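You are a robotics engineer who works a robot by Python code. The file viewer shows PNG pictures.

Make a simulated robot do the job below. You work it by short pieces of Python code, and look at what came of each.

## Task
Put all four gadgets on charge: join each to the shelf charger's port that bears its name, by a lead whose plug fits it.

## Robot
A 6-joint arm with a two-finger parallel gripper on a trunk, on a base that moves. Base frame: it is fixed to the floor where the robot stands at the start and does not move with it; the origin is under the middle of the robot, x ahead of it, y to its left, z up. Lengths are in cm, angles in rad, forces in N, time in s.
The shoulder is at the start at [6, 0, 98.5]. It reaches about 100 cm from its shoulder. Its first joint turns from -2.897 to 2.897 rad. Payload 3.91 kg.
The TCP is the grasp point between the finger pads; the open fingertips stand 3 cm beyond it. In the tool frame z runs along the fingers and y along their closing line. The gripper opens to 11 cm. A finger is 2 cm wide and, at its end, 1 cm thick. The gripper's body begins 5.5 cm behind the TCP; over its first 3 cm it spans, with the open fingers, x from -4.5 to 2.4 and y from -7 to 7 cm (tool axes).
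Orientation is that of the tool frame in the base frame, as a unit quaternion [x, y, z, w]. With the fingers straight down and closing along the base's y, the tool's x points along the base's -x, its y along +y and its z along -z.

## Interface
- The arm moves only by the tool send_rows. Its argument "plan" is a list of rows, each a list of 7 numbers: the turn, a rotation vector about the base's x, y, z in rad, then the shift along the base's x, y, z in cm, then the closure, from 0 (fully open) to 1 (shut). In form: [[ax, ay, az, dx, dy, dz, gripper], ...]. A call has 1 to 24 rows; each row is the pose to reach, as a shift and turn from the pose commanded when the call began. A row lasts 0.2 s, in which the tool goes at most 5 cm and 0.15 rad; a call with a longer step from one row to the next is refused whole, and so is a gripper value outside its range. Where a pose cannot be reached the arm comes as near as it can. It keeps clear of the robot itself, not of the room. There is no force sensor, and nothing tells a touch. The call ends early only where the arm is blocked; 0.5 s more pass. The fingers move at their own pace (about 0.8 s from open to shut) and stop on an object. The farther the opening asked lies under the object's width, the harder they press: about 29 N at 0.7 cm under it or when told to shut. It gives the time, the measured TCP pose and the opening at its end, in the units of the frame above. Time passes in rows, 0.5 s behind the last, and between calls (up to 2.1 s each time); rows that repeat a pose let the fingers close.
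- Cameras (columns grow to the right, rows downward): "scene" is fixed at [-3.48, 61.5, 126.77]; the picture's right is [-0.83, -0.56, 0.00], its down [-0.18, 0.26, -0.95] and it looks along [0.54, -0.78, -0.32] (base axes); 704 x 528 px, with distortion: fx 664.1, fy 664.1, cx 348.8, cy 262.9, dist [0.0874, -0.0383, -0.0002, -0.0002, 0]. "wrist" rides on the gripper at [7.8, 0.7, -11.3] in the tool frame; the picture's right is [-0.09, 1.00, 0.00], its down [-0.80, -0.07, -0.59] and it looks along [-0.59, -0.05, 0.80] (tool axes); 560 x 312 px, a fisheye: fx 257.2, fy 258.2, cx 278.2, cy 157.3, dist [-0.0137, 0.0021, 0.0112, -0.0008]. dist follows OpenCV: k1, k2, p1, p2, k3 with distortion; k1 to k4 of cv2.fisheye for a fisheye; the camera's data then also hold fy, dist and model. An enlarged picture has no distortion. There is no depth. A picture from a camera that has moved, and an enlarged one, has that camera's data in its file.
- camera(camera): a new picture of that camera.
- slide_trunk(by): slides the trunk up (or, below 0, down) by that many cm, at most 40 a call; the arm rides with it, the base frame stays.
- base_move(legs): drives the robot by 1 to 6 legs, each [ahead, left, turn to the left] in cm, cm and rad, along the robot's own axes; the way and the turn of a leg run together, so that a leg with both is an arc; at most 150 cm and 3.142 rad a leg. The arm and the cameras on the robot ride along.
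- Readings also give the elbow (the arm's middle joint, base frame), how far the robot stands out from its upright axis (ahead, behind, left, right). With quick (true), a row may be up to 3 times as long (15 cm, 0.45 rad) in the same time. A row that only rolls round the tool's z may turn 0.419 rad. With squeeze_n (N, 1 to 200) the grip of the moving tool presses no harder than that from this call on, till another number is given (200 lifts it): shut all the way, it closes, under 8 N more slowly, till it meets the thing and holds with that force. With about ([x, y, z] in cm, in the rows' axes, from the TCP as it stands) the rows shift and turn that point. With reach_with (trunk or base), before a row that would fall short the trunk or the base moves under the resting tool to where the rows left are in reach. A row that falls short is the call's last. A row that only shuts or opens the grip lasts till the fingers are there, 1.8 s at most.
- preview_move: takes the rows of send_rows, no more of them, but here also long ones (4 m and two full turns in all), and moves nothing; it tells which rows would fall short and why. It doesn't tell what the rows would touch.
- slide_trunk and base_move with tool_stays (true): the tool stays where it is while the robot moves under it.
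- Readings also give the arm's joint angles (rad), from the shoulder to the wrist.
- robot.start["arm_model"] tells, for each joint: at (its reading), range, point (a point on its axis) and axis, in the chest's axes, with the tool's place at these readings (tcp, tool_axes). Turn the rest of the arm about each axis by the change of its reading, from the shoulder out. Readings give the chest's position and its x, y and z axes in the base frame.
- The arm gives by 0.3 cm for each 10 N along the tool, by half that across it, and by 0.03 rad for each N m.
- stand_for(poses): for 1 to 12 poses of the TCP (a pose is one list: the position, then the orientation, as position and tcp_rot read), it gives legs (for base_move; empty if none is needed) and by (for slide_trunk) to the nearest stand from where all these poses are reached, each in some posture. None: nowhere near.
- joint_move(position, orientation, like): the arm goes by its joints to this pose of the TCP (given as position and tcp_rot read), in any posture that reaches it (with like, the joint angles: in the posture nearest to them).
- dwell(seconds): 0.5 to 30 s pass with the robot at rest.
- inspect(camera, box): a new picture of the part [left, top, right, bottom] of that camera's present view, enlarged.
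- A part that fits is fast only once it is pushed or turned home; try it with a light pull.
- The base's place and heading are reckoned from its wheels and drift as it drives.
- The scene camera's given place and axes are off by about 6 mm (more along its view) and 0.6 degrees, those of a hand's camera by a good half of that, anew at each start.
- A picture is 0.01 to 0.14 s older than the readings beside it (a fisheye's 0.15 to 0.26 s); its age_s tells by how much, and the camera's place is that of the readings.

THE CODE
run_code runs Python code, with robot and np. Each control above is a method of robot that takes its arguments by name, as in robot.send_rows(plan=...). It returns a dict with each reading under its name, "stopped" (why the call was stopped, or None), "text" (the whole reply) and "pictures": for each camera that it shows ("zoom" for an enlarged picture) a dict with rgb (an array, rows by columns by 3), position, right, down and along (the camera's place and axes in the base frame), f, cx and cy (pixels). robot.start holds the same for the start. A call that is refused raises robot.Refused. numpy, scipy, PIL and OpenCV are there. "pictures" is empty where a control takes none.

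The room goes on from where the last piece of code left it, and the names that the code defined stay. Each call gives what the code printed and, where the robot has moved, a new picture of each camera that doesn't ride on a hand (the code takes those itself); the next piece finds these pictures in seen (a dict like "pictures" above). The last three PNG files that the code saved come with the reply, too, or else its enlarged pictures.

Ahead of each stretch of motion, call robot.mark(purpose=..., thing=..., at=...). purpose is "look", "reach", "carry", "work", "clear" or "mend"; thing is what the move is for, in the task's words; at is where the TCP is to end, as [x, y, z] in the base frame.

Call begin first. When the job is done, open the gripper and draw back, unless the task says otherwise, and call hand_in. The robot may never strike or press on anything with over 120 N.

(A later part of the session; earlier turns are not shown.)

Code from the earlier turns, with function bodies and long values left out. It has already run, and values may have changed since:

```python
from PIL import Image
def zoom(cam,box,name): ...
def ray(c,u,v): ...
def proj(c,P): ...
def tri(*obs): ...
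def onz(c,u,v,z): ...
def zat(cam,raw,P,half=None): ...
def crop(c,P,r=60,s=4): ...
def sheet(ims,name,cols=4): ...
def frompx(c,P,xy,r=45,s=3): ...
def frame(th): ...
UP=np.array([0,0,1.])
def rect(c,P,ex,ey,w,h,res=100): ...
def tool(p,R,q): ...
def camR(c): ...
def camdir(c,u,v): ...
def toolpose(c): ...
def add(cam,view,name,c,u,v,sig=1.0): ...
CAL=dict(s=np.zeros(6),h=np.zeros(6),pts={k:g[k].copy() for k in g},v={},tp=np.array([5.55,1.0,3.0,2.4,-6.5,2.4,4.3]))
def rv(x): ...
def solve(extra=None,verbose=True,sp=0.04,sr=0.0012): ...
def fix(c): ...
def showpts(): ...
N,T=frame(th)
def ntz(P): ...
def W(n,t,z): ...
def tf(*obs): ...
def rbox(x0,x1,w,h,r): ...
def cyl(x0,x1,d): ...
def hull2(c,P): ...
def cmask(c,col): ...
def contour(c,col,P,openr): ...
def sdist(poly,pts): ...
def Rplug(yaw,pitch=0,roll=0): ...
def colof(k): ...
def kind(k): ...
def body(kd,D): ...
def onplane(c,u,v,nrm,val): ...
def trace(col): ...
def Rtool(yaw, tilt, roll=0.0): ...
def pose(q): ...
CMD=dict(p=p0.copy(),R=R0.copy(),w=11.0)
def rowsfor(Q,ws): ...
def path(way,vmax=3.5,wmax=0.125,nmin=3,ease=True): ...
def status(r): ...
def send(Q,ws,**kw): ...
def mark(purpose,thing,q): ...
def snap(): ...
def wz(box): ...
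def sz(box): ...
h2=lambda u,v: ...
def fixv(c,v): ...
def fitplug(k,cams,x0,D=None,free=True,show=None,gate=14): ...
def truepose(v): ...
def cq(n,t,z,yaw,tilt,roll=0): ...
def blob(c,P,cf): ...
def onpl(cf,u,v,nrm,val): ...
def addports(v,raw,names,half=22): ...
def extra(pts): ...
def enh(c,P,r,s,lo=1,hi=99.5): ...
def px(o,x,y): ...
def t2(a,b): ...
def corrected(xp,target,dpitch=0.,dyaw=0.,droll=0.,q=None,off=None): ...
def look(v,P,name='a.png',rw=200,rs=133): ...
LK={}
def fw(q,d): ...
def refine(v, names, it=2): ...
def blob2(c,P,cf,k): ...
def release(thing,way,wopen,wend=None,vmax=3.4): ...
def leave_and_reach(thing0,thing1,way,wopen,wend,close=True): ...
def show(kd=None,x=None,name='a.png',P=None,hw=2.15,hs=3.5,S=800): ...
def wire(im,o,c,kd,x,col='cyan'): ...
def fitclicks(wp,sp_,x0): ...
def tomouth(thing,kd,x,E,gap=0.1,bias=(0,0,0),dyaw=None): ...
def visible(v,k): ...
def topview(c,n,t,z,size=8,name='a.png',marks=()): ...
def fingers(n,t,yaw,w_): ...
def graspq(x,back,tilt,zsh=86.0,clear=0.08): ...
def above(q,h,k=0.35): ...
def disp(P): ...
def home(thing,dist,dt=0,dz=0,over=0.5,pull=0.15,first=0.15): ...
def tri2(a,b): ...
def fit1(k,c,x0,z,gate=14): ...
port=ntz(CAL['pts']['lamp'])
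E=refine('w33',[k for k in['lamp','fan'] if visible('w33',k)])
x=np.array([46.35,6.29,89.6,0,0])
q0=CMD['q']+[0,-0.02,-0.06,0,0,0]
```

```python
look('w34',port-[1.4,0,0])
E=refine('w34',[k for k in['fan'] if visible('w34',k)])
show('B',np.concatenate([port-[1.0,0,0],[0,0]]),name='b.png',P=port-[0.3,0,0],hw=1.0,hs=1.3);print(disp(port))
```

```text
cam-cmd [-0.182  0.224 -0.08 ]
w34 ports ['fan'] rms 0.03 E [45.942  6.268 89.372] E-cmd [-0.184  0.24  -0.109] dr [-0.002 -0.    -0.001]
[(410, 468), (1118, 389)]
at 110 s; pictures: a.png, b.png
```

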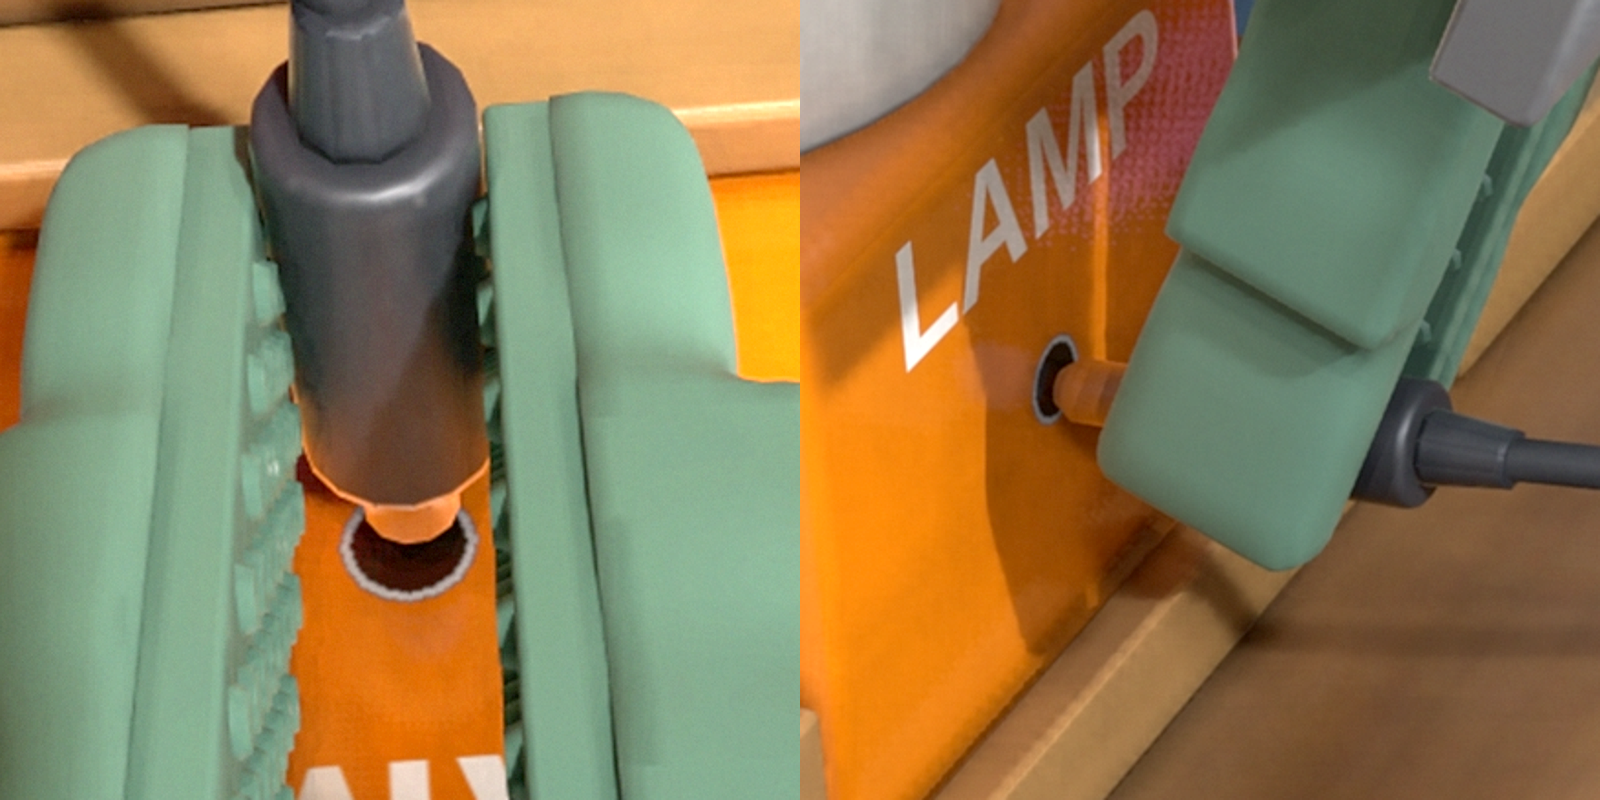

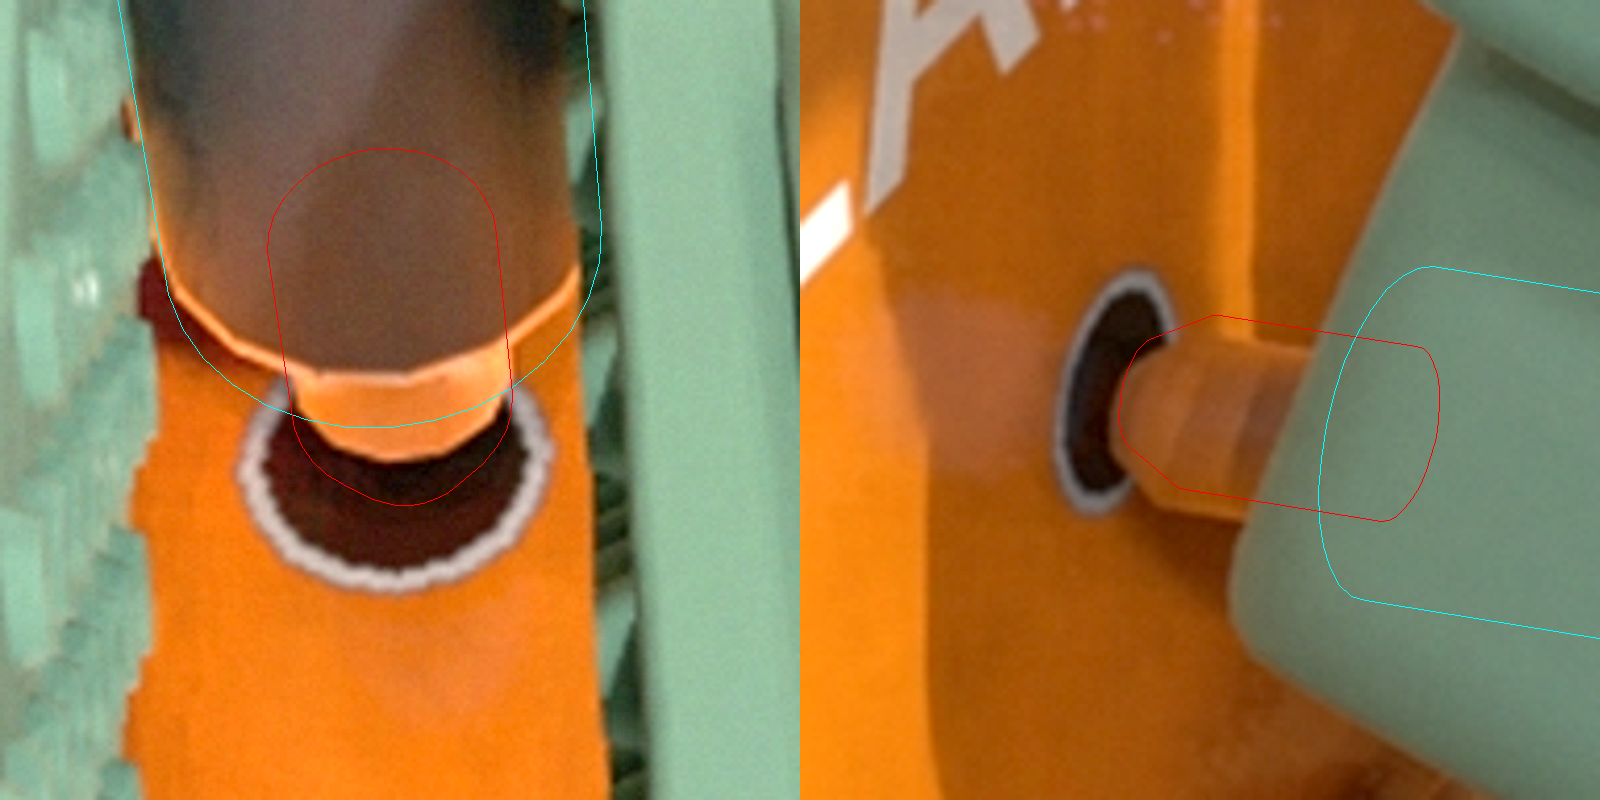

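```python
r=home('black lead into the LAMP gadget',1.02,-0.035,0.04,over=0.45,first=0.06)
```

```text
t 110.9 E [47.245  6.222 89.439] dp [-0.327  0.222 -0.071] dr [0.002 0.009 0.001] w 0.98 stop None J [-0.73, 0.386, 0.0, 2.079, -0.506, 0.337, 0.866] trunk [-40.0, 14.0]
t 111.7 E [47.151  6.072 89.452] dp [ 0.151  0.072 -0.071] dr [ 0.003 -0.002 -0.002] w 0.98 stop None J [-0.731, 0.38, 0.0, 2.098, -0.553, 0.318, 0.916] trunk [-40.0, 14.0]
at 112 s; pictures: scene
```

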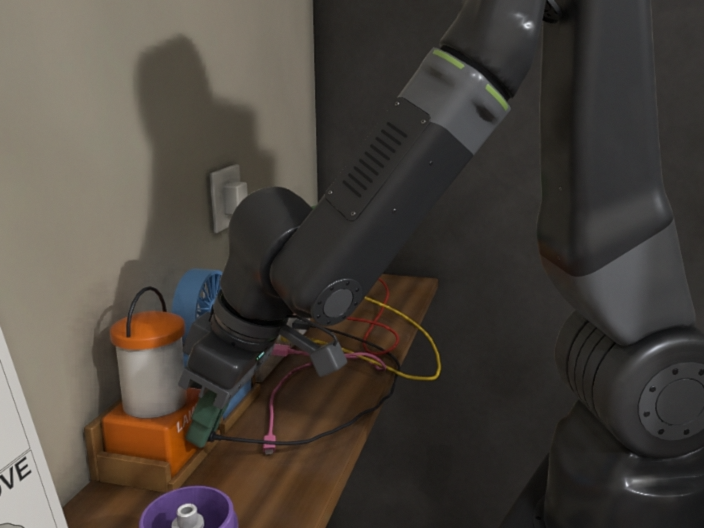

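```python
look('w35',port-[1.4,0,0])
E=refine('w35',[k for k in['fan'] if visible('w35',k)])
show('B',np.concatenate([port,[0,0]]),'a.png');print(disp(port))
P=W(*onpl(fix(LK['s']),270,443,UP,86.6));print(ntz(P))
a=zat('wrist',fixv(LK['w'],'w35'),P,42);ca=fixv(a,'w35');cb=fix(zat('scene',fix(LK['s']),P))
sheet([topview(ca,*ntz(P)[:2],86.7,name=None),topview(cb,*ntz(P)[:2],86.7,name=None)],'b.png')
Image.fromarray(LK['w']['rgb']).resize((1120,624),Image.LANCZOS).save('w.png')
```

```text
cam-cmd [ 0.005  0.2   -0.105]
w35 ports ['fan'] rms 0.06 E [47.102  6.31  89.445] E-cmd [ 0.106  0.317 -0.075] dr [-0.002 -0.003 -0.001]
[(419, 549), (1056, 378)]
[41.502  1.606 86.6  ]
at 112 s; pictures: a.png, b.png, w.png
```

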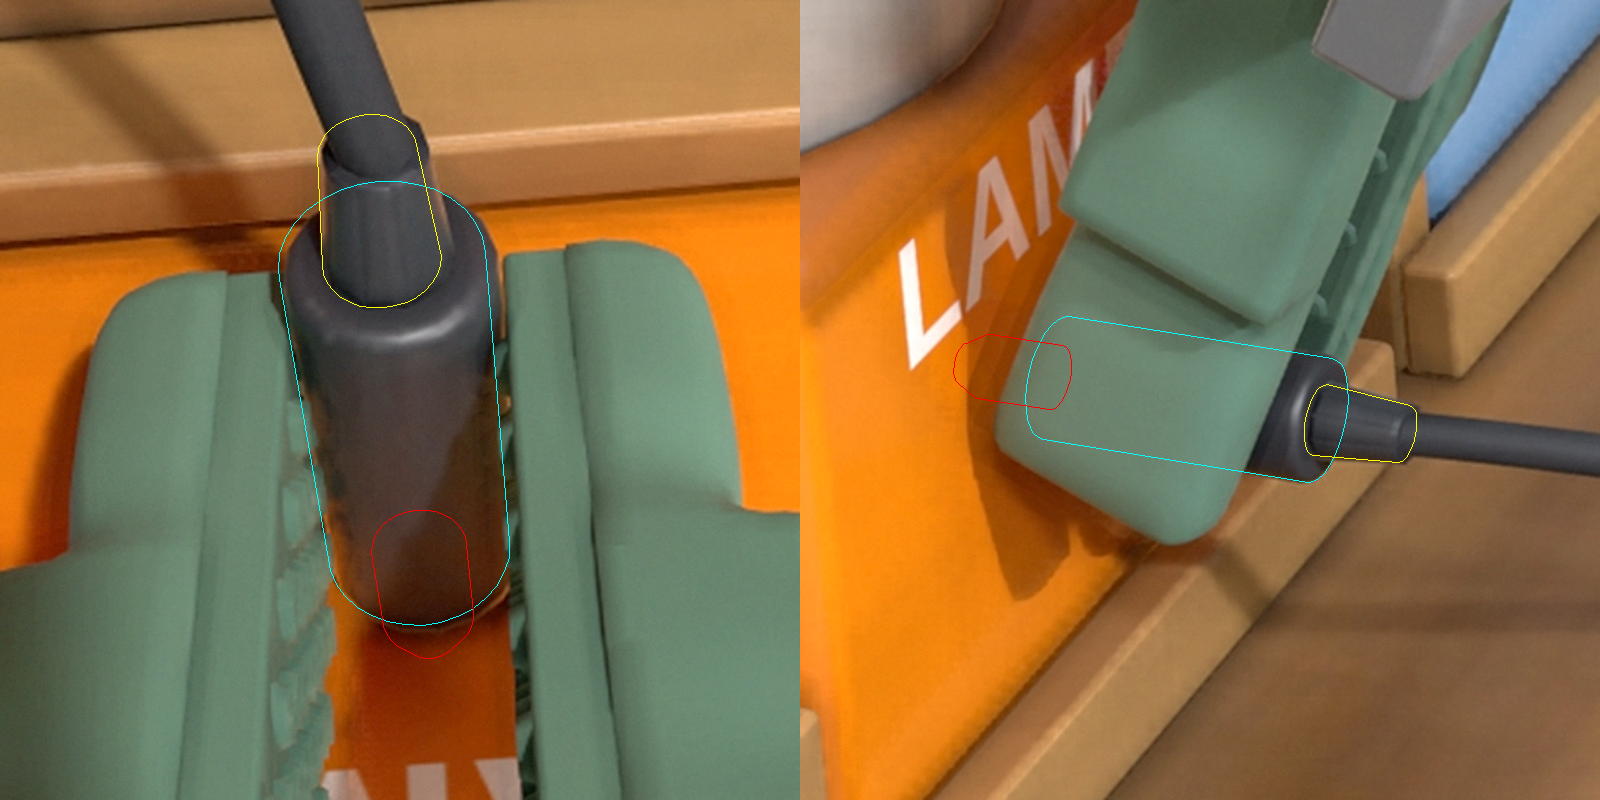

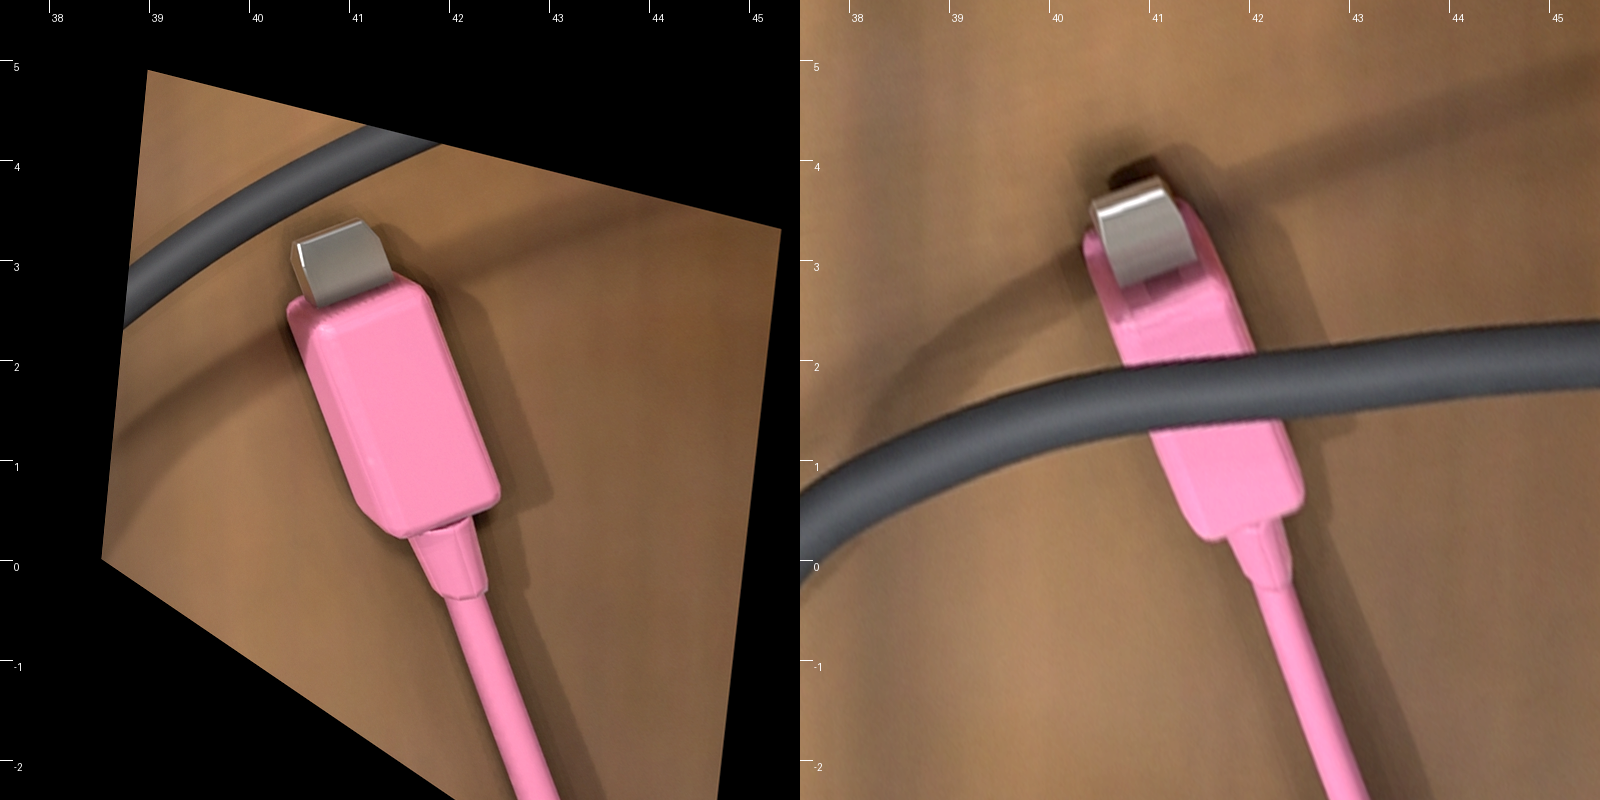

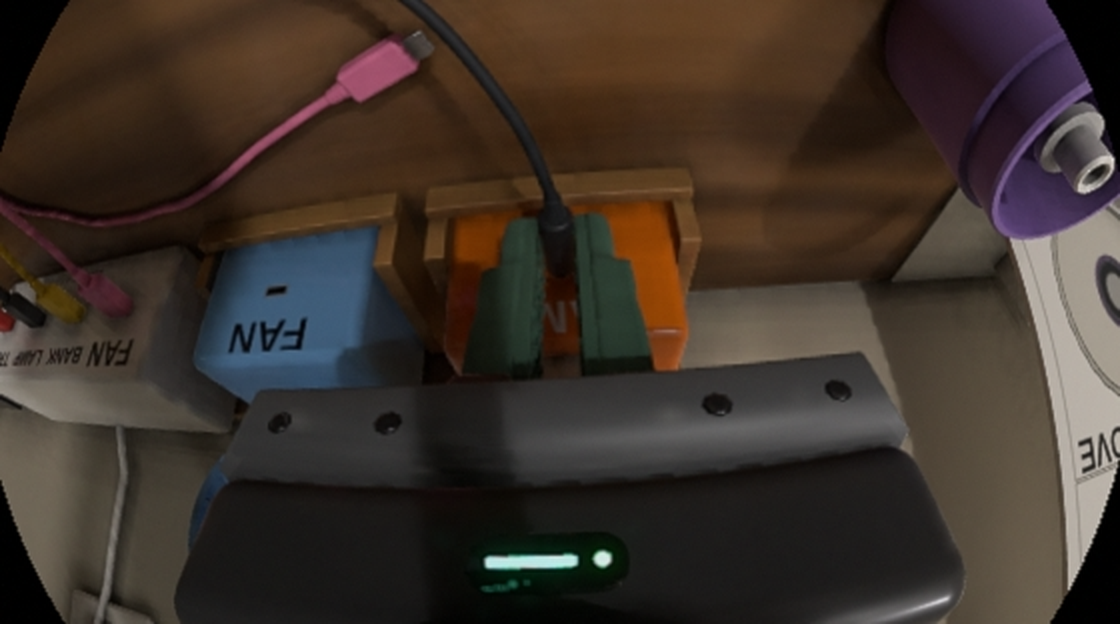

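```python
ims=[]
xp=fitplug('pinkS',[ca],np.array([41.2,2.6,86.4,np.radians(110)]),D=[2.36,1.22,0.76],free=False,show=ims,gate=18)
xp1=fit1('pinkS',ca,[41.2,2.6,np.radians(110)],86.41)
LK['P']=np.array([41.5,1.6,86.5]);LK['a']=a;LK['b']=zat('scene',fix(LK['s']),P)
show('C',np.concatenate([xp1,[0]]),'a.png',hw=2.6,hs=2.6)
```

```text
pinkS [41.206  2.553 86.348] 110.5 [2.359 1.227 0.761] bottom 85.968
pinkS [41.177  2.579] 110.0
at 112 s; pictures: a.png
```

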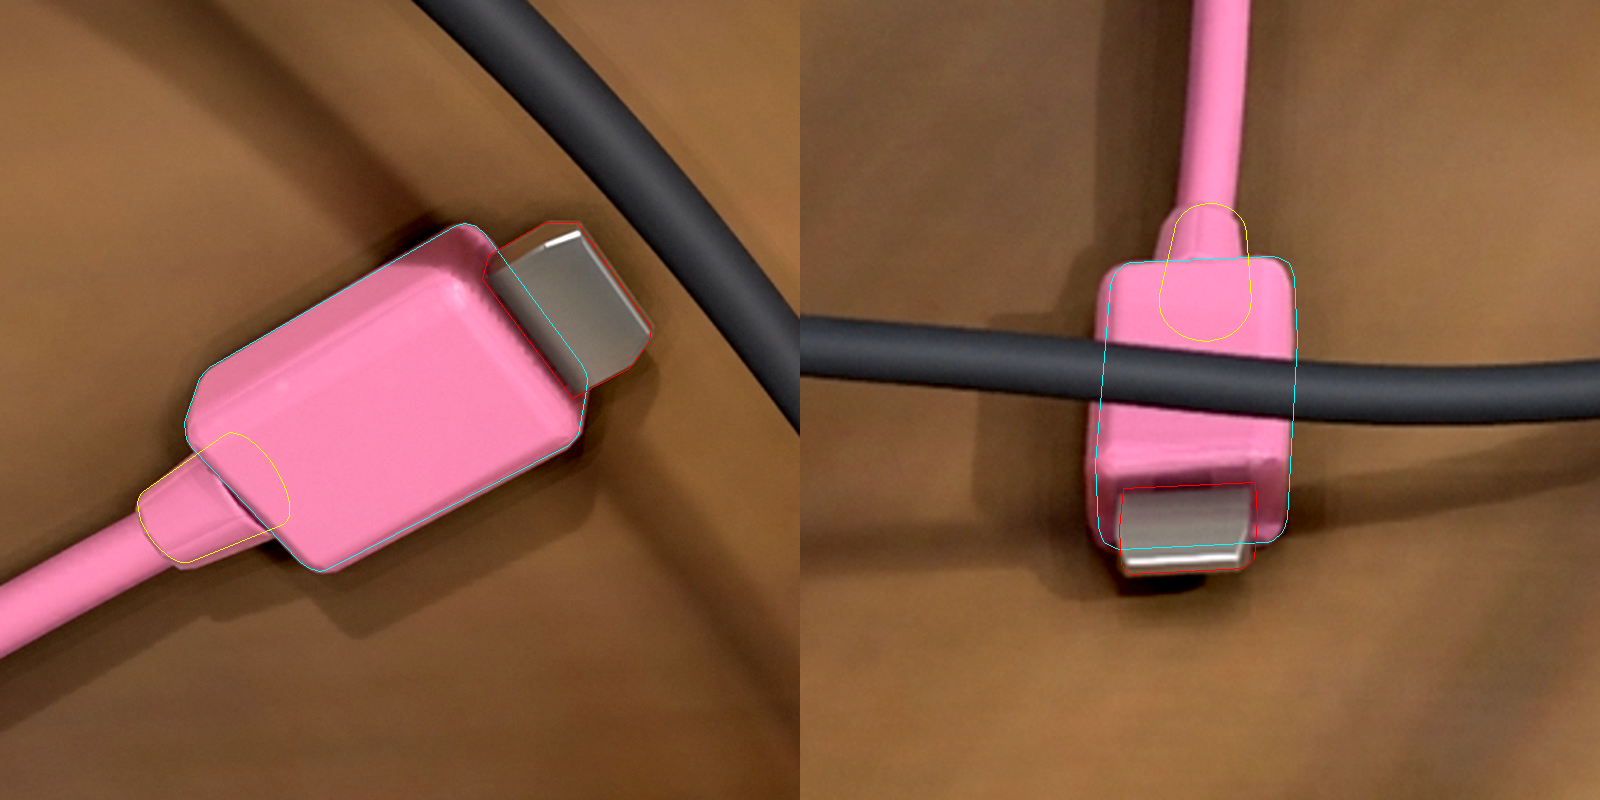

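```python
OFF=np.array([-0.04,0.24,-0.05])
qg=graspq(np.array([41.2,2.57,86.4,np.radians(110)]),1.27,15,zsh=86.02,clear=0.1);print(qg)
way=[cq(42.0,3.2,93.0,45,20),above(qg,4.6,0.25)+[-0.6,0.5,0,-10,1,0],above(qg,1.5,0.27),qg]
q,up,Q,k=release('',way,2.3);print(len(Q),robot.preview_move(plan=rowsfor(Q[:24],[2.3]*24))['text'])
def hull_tool(q):
    R=Rtool(*q[3:]);E=W(*q[:3])
    P=[[x_,y_,z_] for x_ in(-2.4,0,2.4) for y_ in(-5.6,5.6) for z_ in(-8.5,-10.5,-12.6)]+[[-4.6,y_,z_] for y_ in(-1.6,1.6) for z_ in(-8.6,-12.2)]+[[7.8+a_,0.7+b_,-14.3+c_] for a_ in(-2.2,2.2) for b_ in(-2,2) for c_ in(-2.2,2.2)]
    return np.array([ntz(E+R@np.array(p_)) for p_ in P])
def clearance(Q):
    H=np.concatenate([hull_tool(q+np.r_[OFF,0,0,0]) for q in Q])
    l=H[H[:,2]<102];f_=H[np.hypot(H[:,1]+4.75,H[:,2]-98.7)<5.2]
    return 'lamp %.2f fan %.2f lowest %.1f'%(np.hypot(l[:,0]-51.95,l[:,1]-6.27).min()-3.45,50.3-f_[:,0].max() if len(f_) else 9,H[:,2].min())
print(clearance(Q))
```

```text
[ 41.674   1.137  86.429 110.     15.      0.   ]
20 every row is in reach
lamp 1.39 fan 1.41 lowest 94.0
at 112 s; pictures: scene
```

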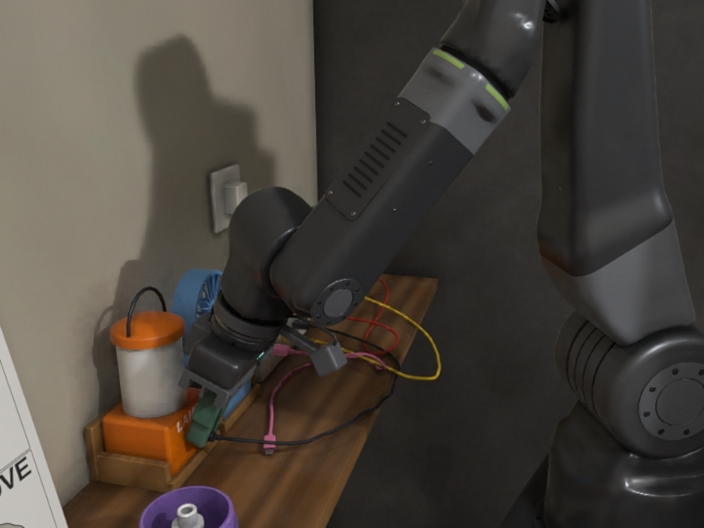

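```python
r=leave_and_reach('black lead','pink lead, small flat plug',way,2.3,2.3)
```

```text
t 112.2 E [46.976  6.244 89.472] dp [-0.025  0.245 -0.051] dr [ 0.003 -0.002 -0.002] w 2.39 stop None J [-0.733, 0.379, 0.0, 2.098, -0.548, 0.321, 0.913] trunk [-40.0, 14.0]
20
t 117.3 E [41.639  1.264 86.471] dp [-0.02   0.138  0.043] dr [-0.004  0.006 -0.002] w 1.14 stop None J [-0.412, 0.494, 0.0, 1.822, 0.318, 0.922, -2.025] trunk [-40.0, 14.0]
at 117 s; pictures: scene
```

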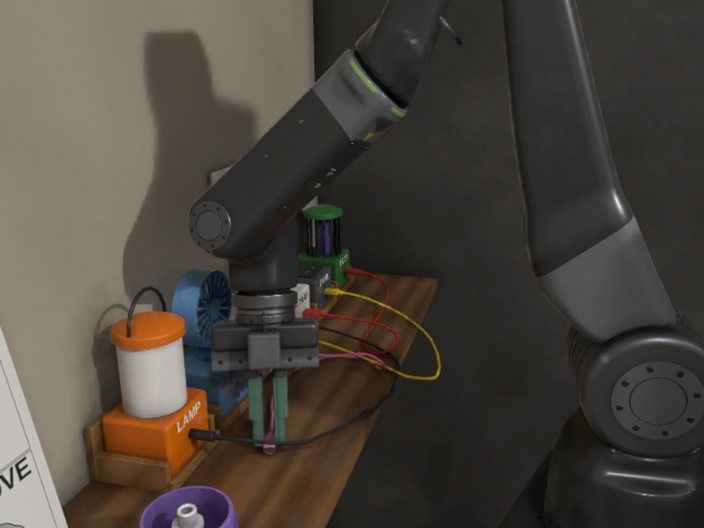

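```python
look('w36',(41.6,1.5,86.5))
E=refine('w36',[k for k in['fan','lamp'] if visible('w36',k)])
show('C',np.array([41.2,2.57,86.4,np.radians(110),0]),'a.png')
Image.fromarray(LK['w']['rgb']).resize((1120,624),Image.LANCZOS).save('w.png')
port=ntz(CAL['pts']['fan'])
qp=cq(port[0]-1.9-0.7,port[1],port[2]-0.05,0,15)
Q=path([cq(41.8,0.2,88.8,100,15),cq(41.8,-2.4,90.4,55,15),cq(43.6,-4.5,89.9,10,15),qp],vmax=2.2)
print(len(Q),clearance(Q),robot.preview_move(plan=rowsfor(Q[:24],[0]*24))['text'])
```

```text
cam-cmd [-0.039  0.185  0.047]
w36 ports ['fan'] rms 0.02 E [41.68   1.271 86.466] E-cmd [0.006 0.135 0.037] dr [-0.001  0.002 -0.001]
18 lamp 2.48 fan 1.54 lowest 94.4 every row is in reach
at 117 s; pictures: scene, a.png, w.png
```

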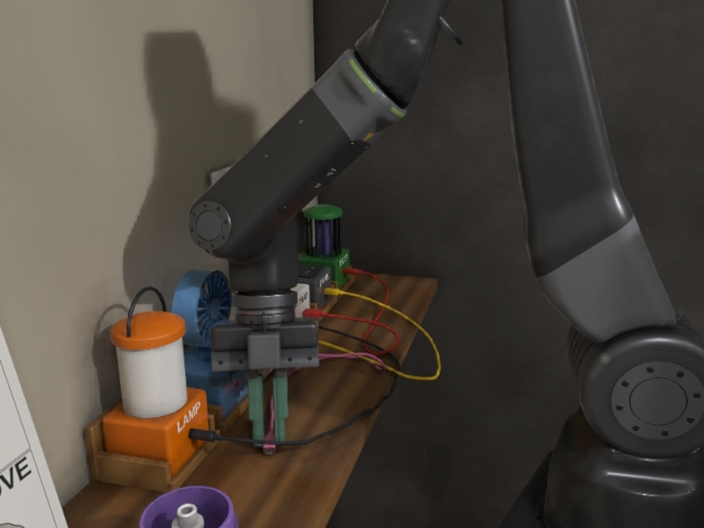

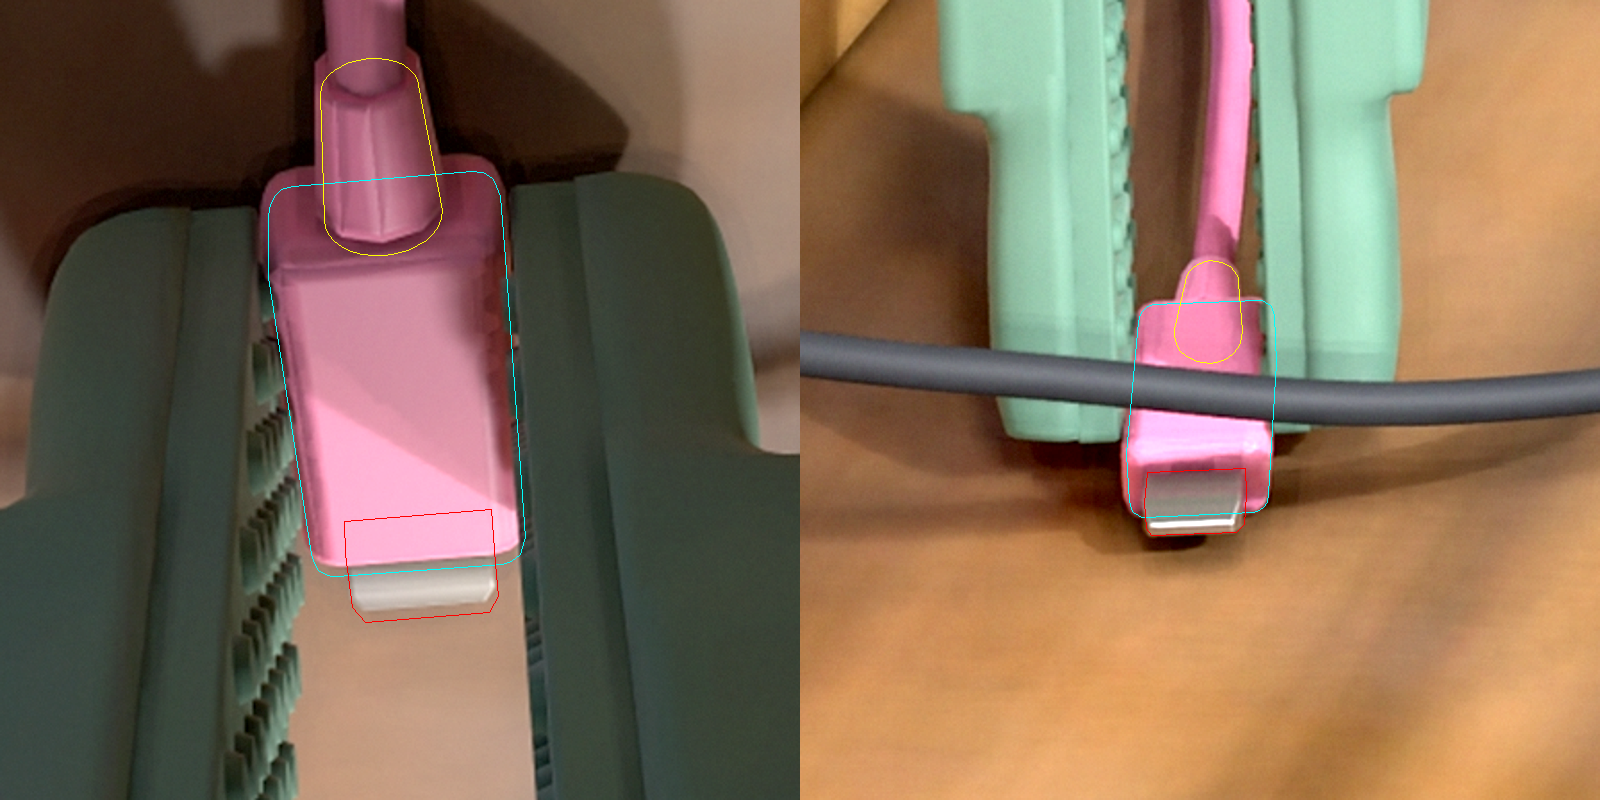

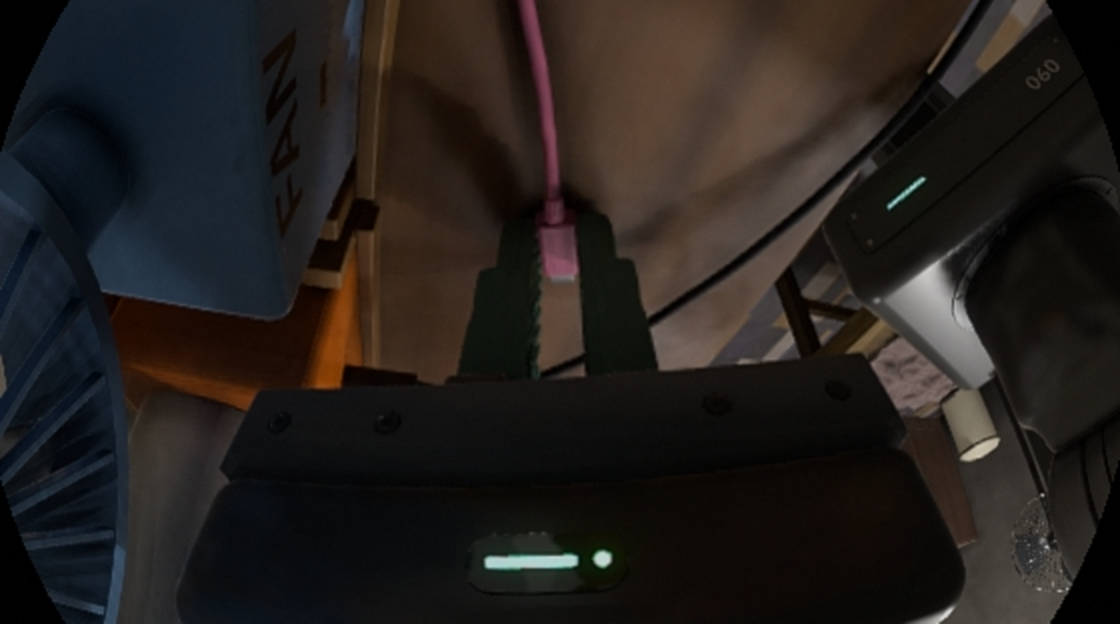

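```python
qp=cq(port[0]-1.95-0.7,port[1],port[2]-0.0,0,15)
mark('carry','pink lead to the FAN gadget',qp)
Q=path([cq(41.8,0.2,88.8,100,15),cq(41.8,-2.4,90.4,55,15),cq(43.6,-4.5,89.9,10,15),qp],vmax=2.2)
r=send(Q,0)
```

```text
t 121.4 E [45.42  -4.844 89.553] dp [-0.116  0.141 -0.042] dr [ 0.003 -0.001  0.002] w 1.14 stop None J [-0.419, 0.358, 0.0, 1.976, -0.045, 0.55, 0.138] trunk [-40.0, 14.0]
at 121 s; pictures: scene
```

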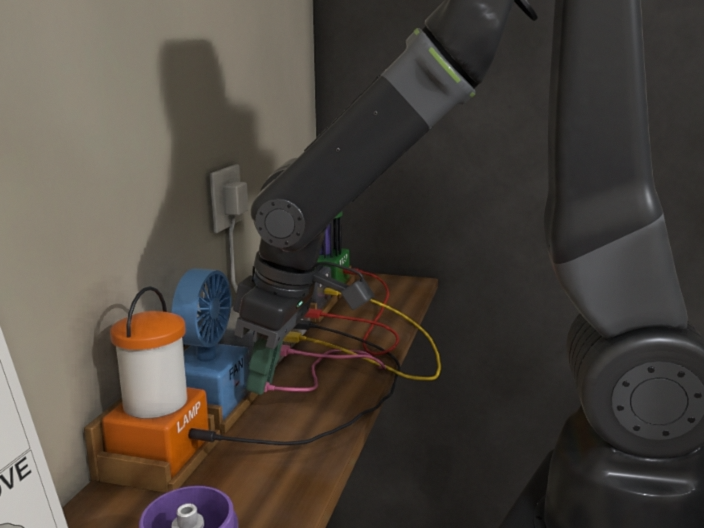

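```python
look('w37',port-[2.0,0,0])
E=refine('w37',[k for k in['fan'] if visible('w37',k)])
x=np.array([E[0]+1.3,E[1],E[2],0,0]);print(x,port)
show('C',x,'a.png');print(disp(port))
show(name='b.png',P=port-[0.6,0,0],hw=1.0,hs=1.4);print(disp(port))
Image.fromarray(LK['w']['rgb']).resize((1120,624),Image.LANCZOS).save('w.png')
```

```text
cam-cmd [-0.001  0.142 -0.082]
w37 ports ['fan'] rms 0.03 E [45.553 -4.82  89.534] E-cmd [ 0.019  0.174 -0.06 ] dr [-0.002  0.     0.001]
[46.853 -4.82  89.534  0.     0.   ] [48.144 -4.754 89.544]
[(425, 642), (992, 372)]
[(418, 559), (1043, 382)]
at 121 s; pictures: a.png, b.png, w.png
```

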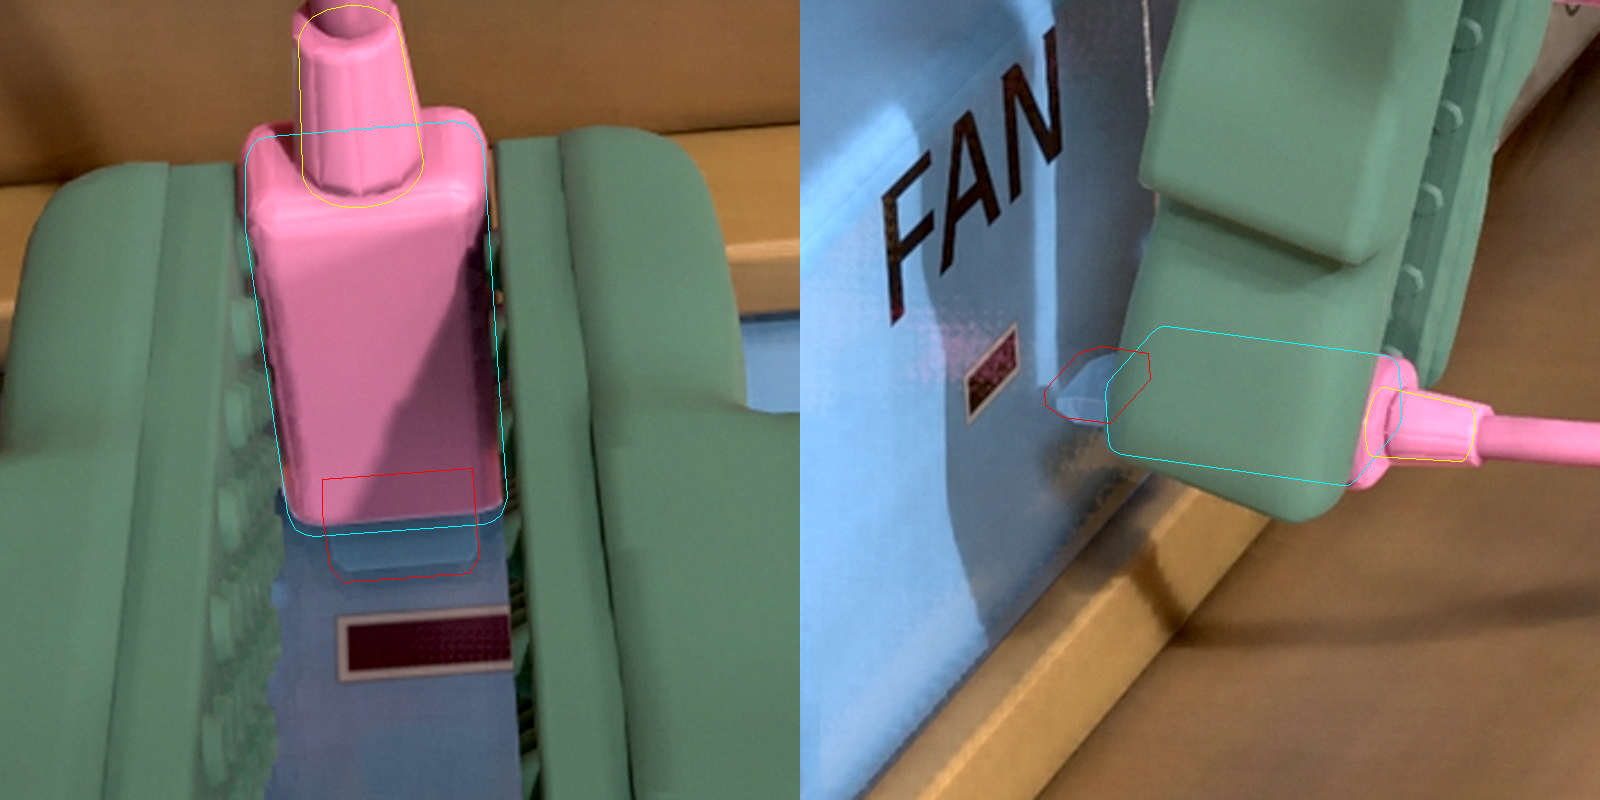

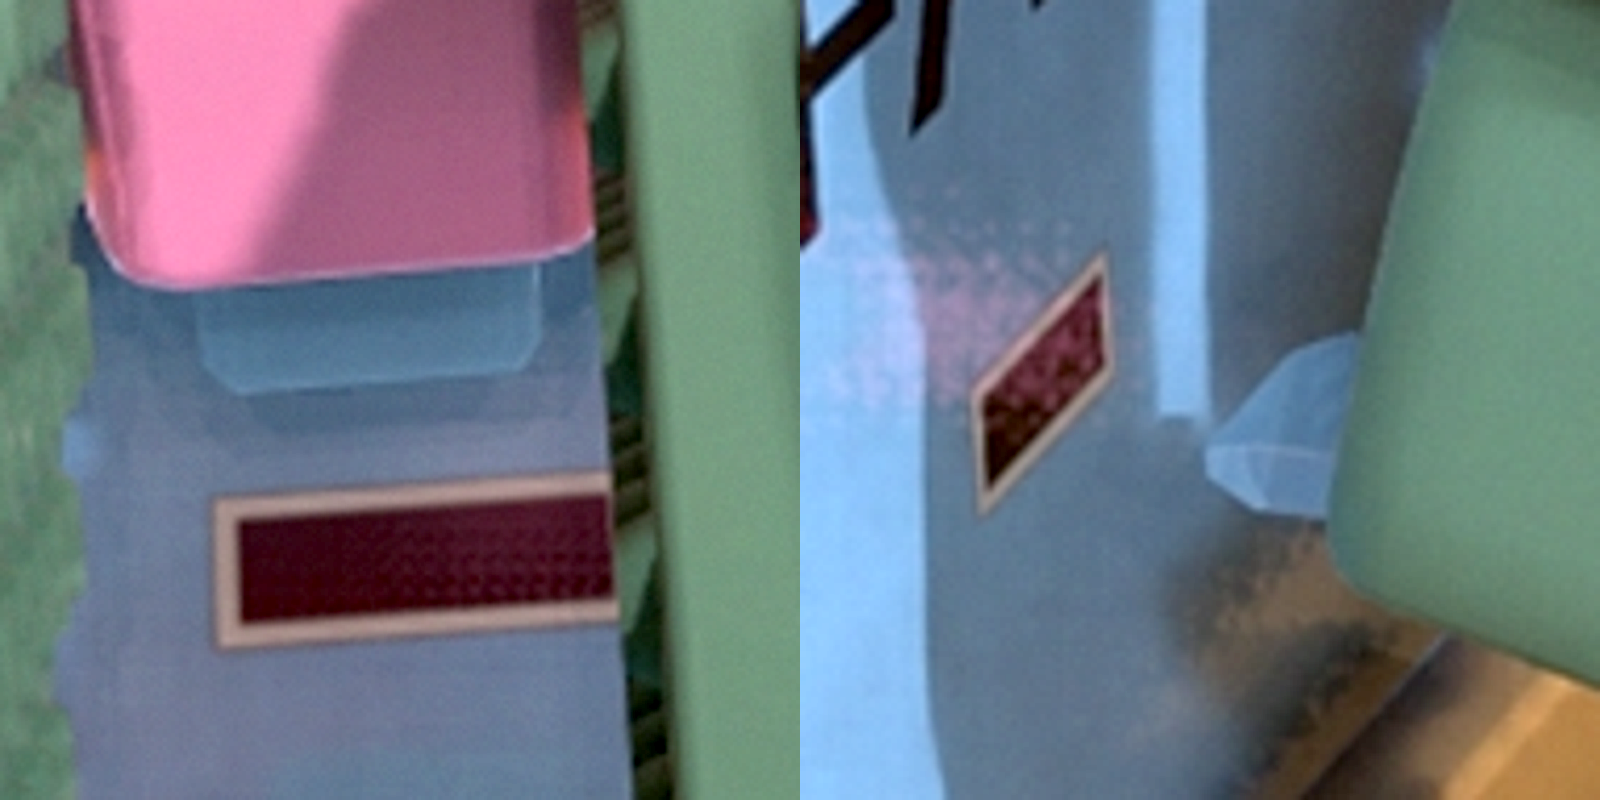

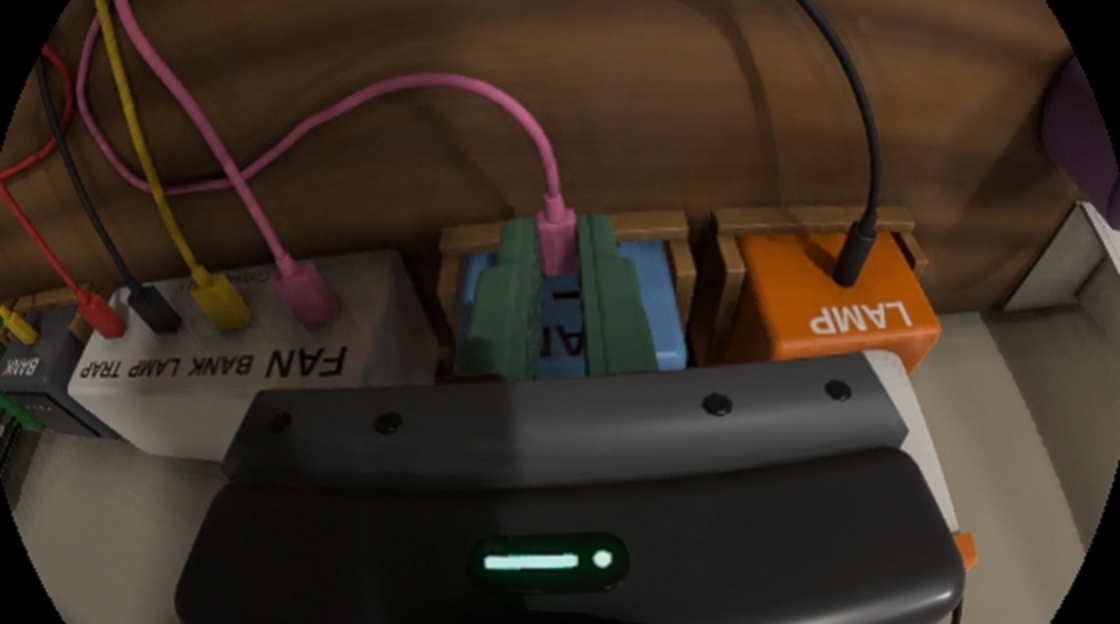

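```python
P1,e=tri2((542,333),(1257,447));P2=onpl(LK['cw'],*px(LK['o1'],205,356),UP,P1[2]);P3=onpl(LK['cs'],*px(LK['o2'],1259-800,512),T,P1[1])
pl_=onpl(LK['cw'],*px(LK['o1'],240,572),N,port[0])
print(P1,e,P2,P3,'port left edge',pl_,port)
dt=(pl_[1]+0.478)-(P1[1]+P2[1])/2;dz=port[2]-(P1[2]+P3[2])/2;dist=port[0]-(P1[0]-0.45)
print(dt,dz,dist)
assert abs(dt)<0.25 and abs(dz)<0.25 and 1.1<dist<1.7
q0=CMD['q']+[0,dt,dz,0,0,0]
mark('work','pink lead into the FAN gadget',fw(q0,dist))
r=send([fw(q0,0.3),fw(q0,dist-0.75)],0)
```

```text
[47.183 -4.389 89.639] [0.027, 0.027] [47.218 -5.215 89.639] [47.174 -4.389 89.368] port left edge [48.144 -5.208 89.547] [48.144 -4.754 89.544]
0.07212365325655323 0.04089300397758677 1.411008234318814
t 122.0 E [46.274 -4.754 89.641] dp [0.083 0.157 0.007] dr [0.003 0.001 0.004] w 1.14 stop None J [-0.419, 0.368, 0.0, 1.957, -0.045, 0.557, 0.138] trunk [-40.0, 14.0]
at 122 s; pictures: scene
```

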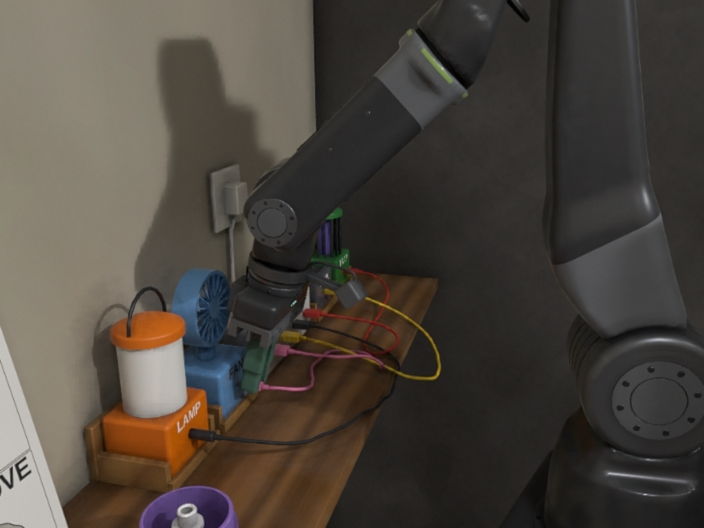

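```python
look('w38',port-[1.4,0,0])
CAL['v']['w38']=np.zeros(6)
show(name='b.png',P=port-[0.3,0,0],hw=1.0,hs=1.4);print(disp(port))
```

```text
cam-cmd [-0.161 -0.007  0.023]
[(411, 480), (1121, 394)]
at 122 s; pictures: a.png, b.png
```

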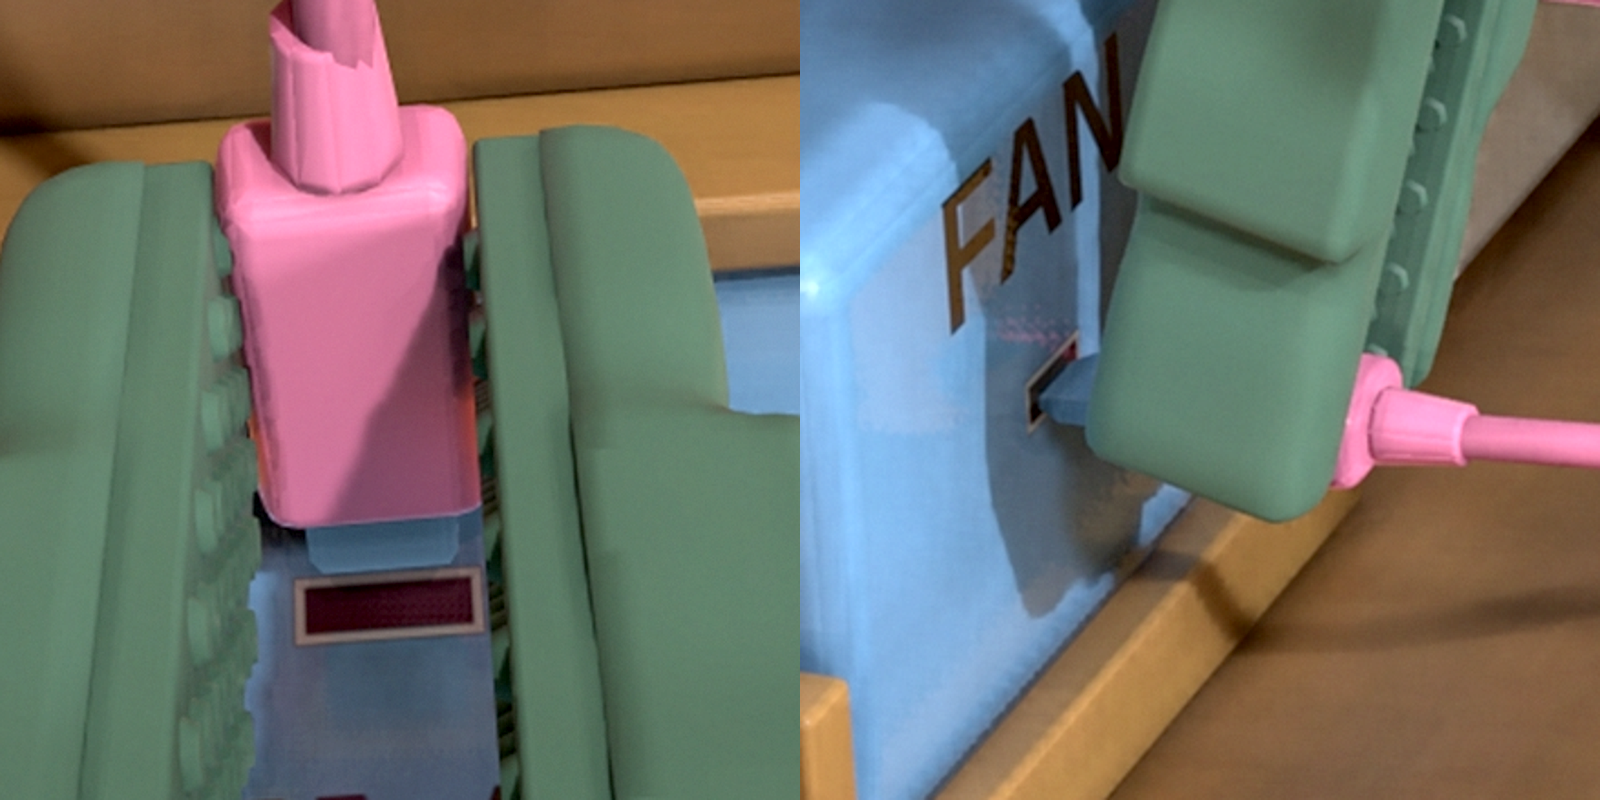

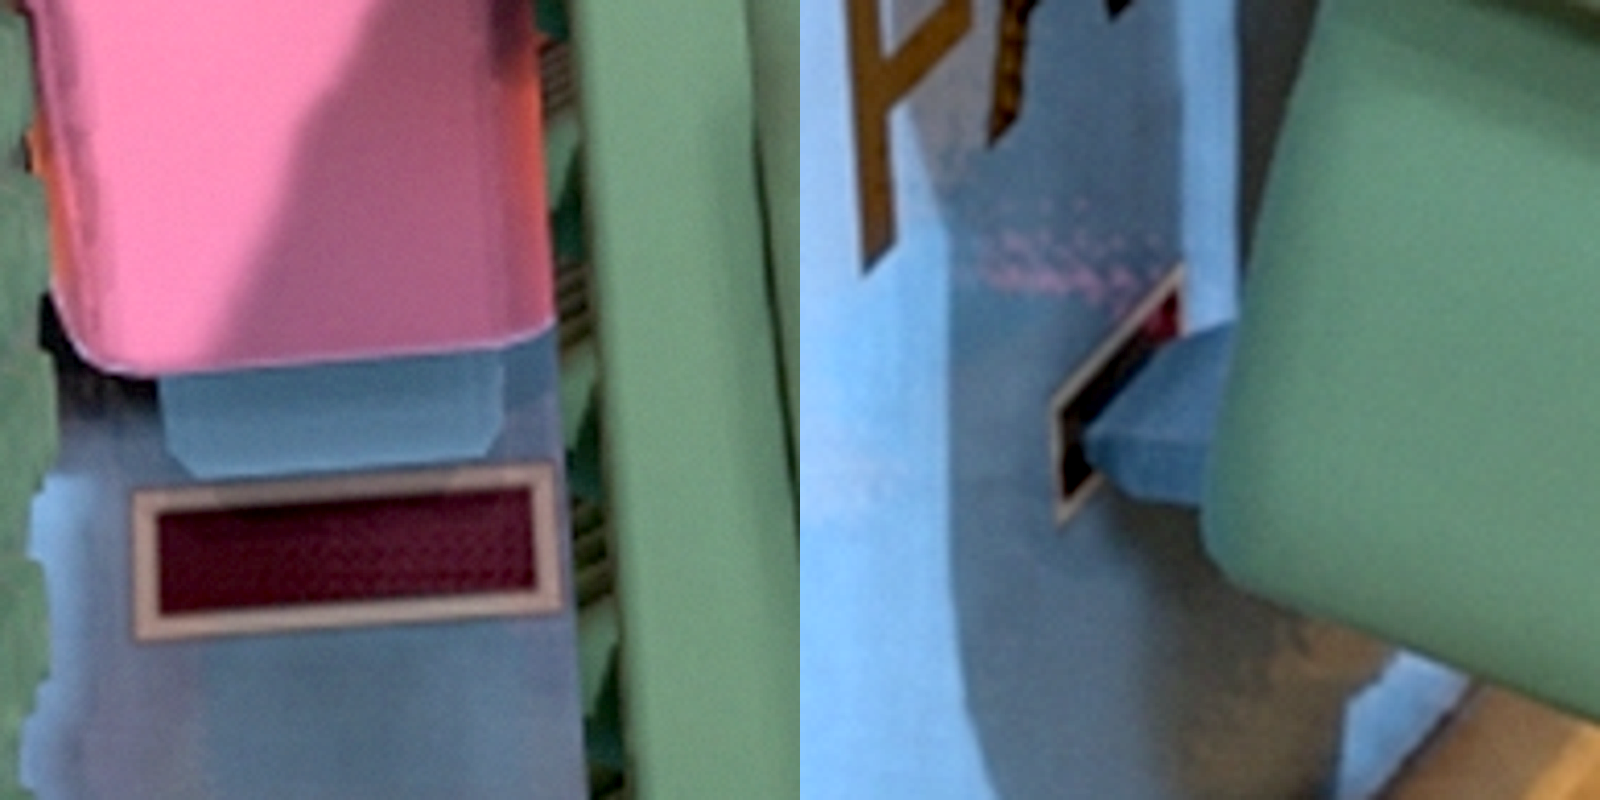

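```python
Pc=onpl(LK['cs'],*px(LK['o2'],1134-800,466),T,port[1]+0.41);print(Pc,port)
dz=port[2]-Pc[2];dist=port[0]-(Pc[0]-0.45);print(dz,dist)
assert abs(dz)<0.12 and 0.6<dist<1.0
r=home('pink lead into the FAN gadget',dist+0.02,0.01,dz,over=0.45,first=0.06)
```

```text
[47.908 -4.344 89.51 ] [48.144 -4.754 89.544]
0.03437370111987548 0.6864421497447708
t 123.2 E [46.987 -4.784 89.662] dp [-0.324  0.124  0.003] dr [0.001 0.014 0.003] w 1.14 stop None J [-0.415, 0.387, 0.0, 1.923, -0.042, 0.583, 0.133] trunk [-40.0, 14.0]
t 124.1 E [46.839 -4.797 89.471] dp [ 0.092  0.11  -0.197] dr [0.001 0.002 0.003] w 1.14 stop None J [-0.415, 0.38, 0.0, 1.939, -0.042, 0.564, 0.131] trunk [-40.0, 14.0]
at 124 s; pictures: scene
```

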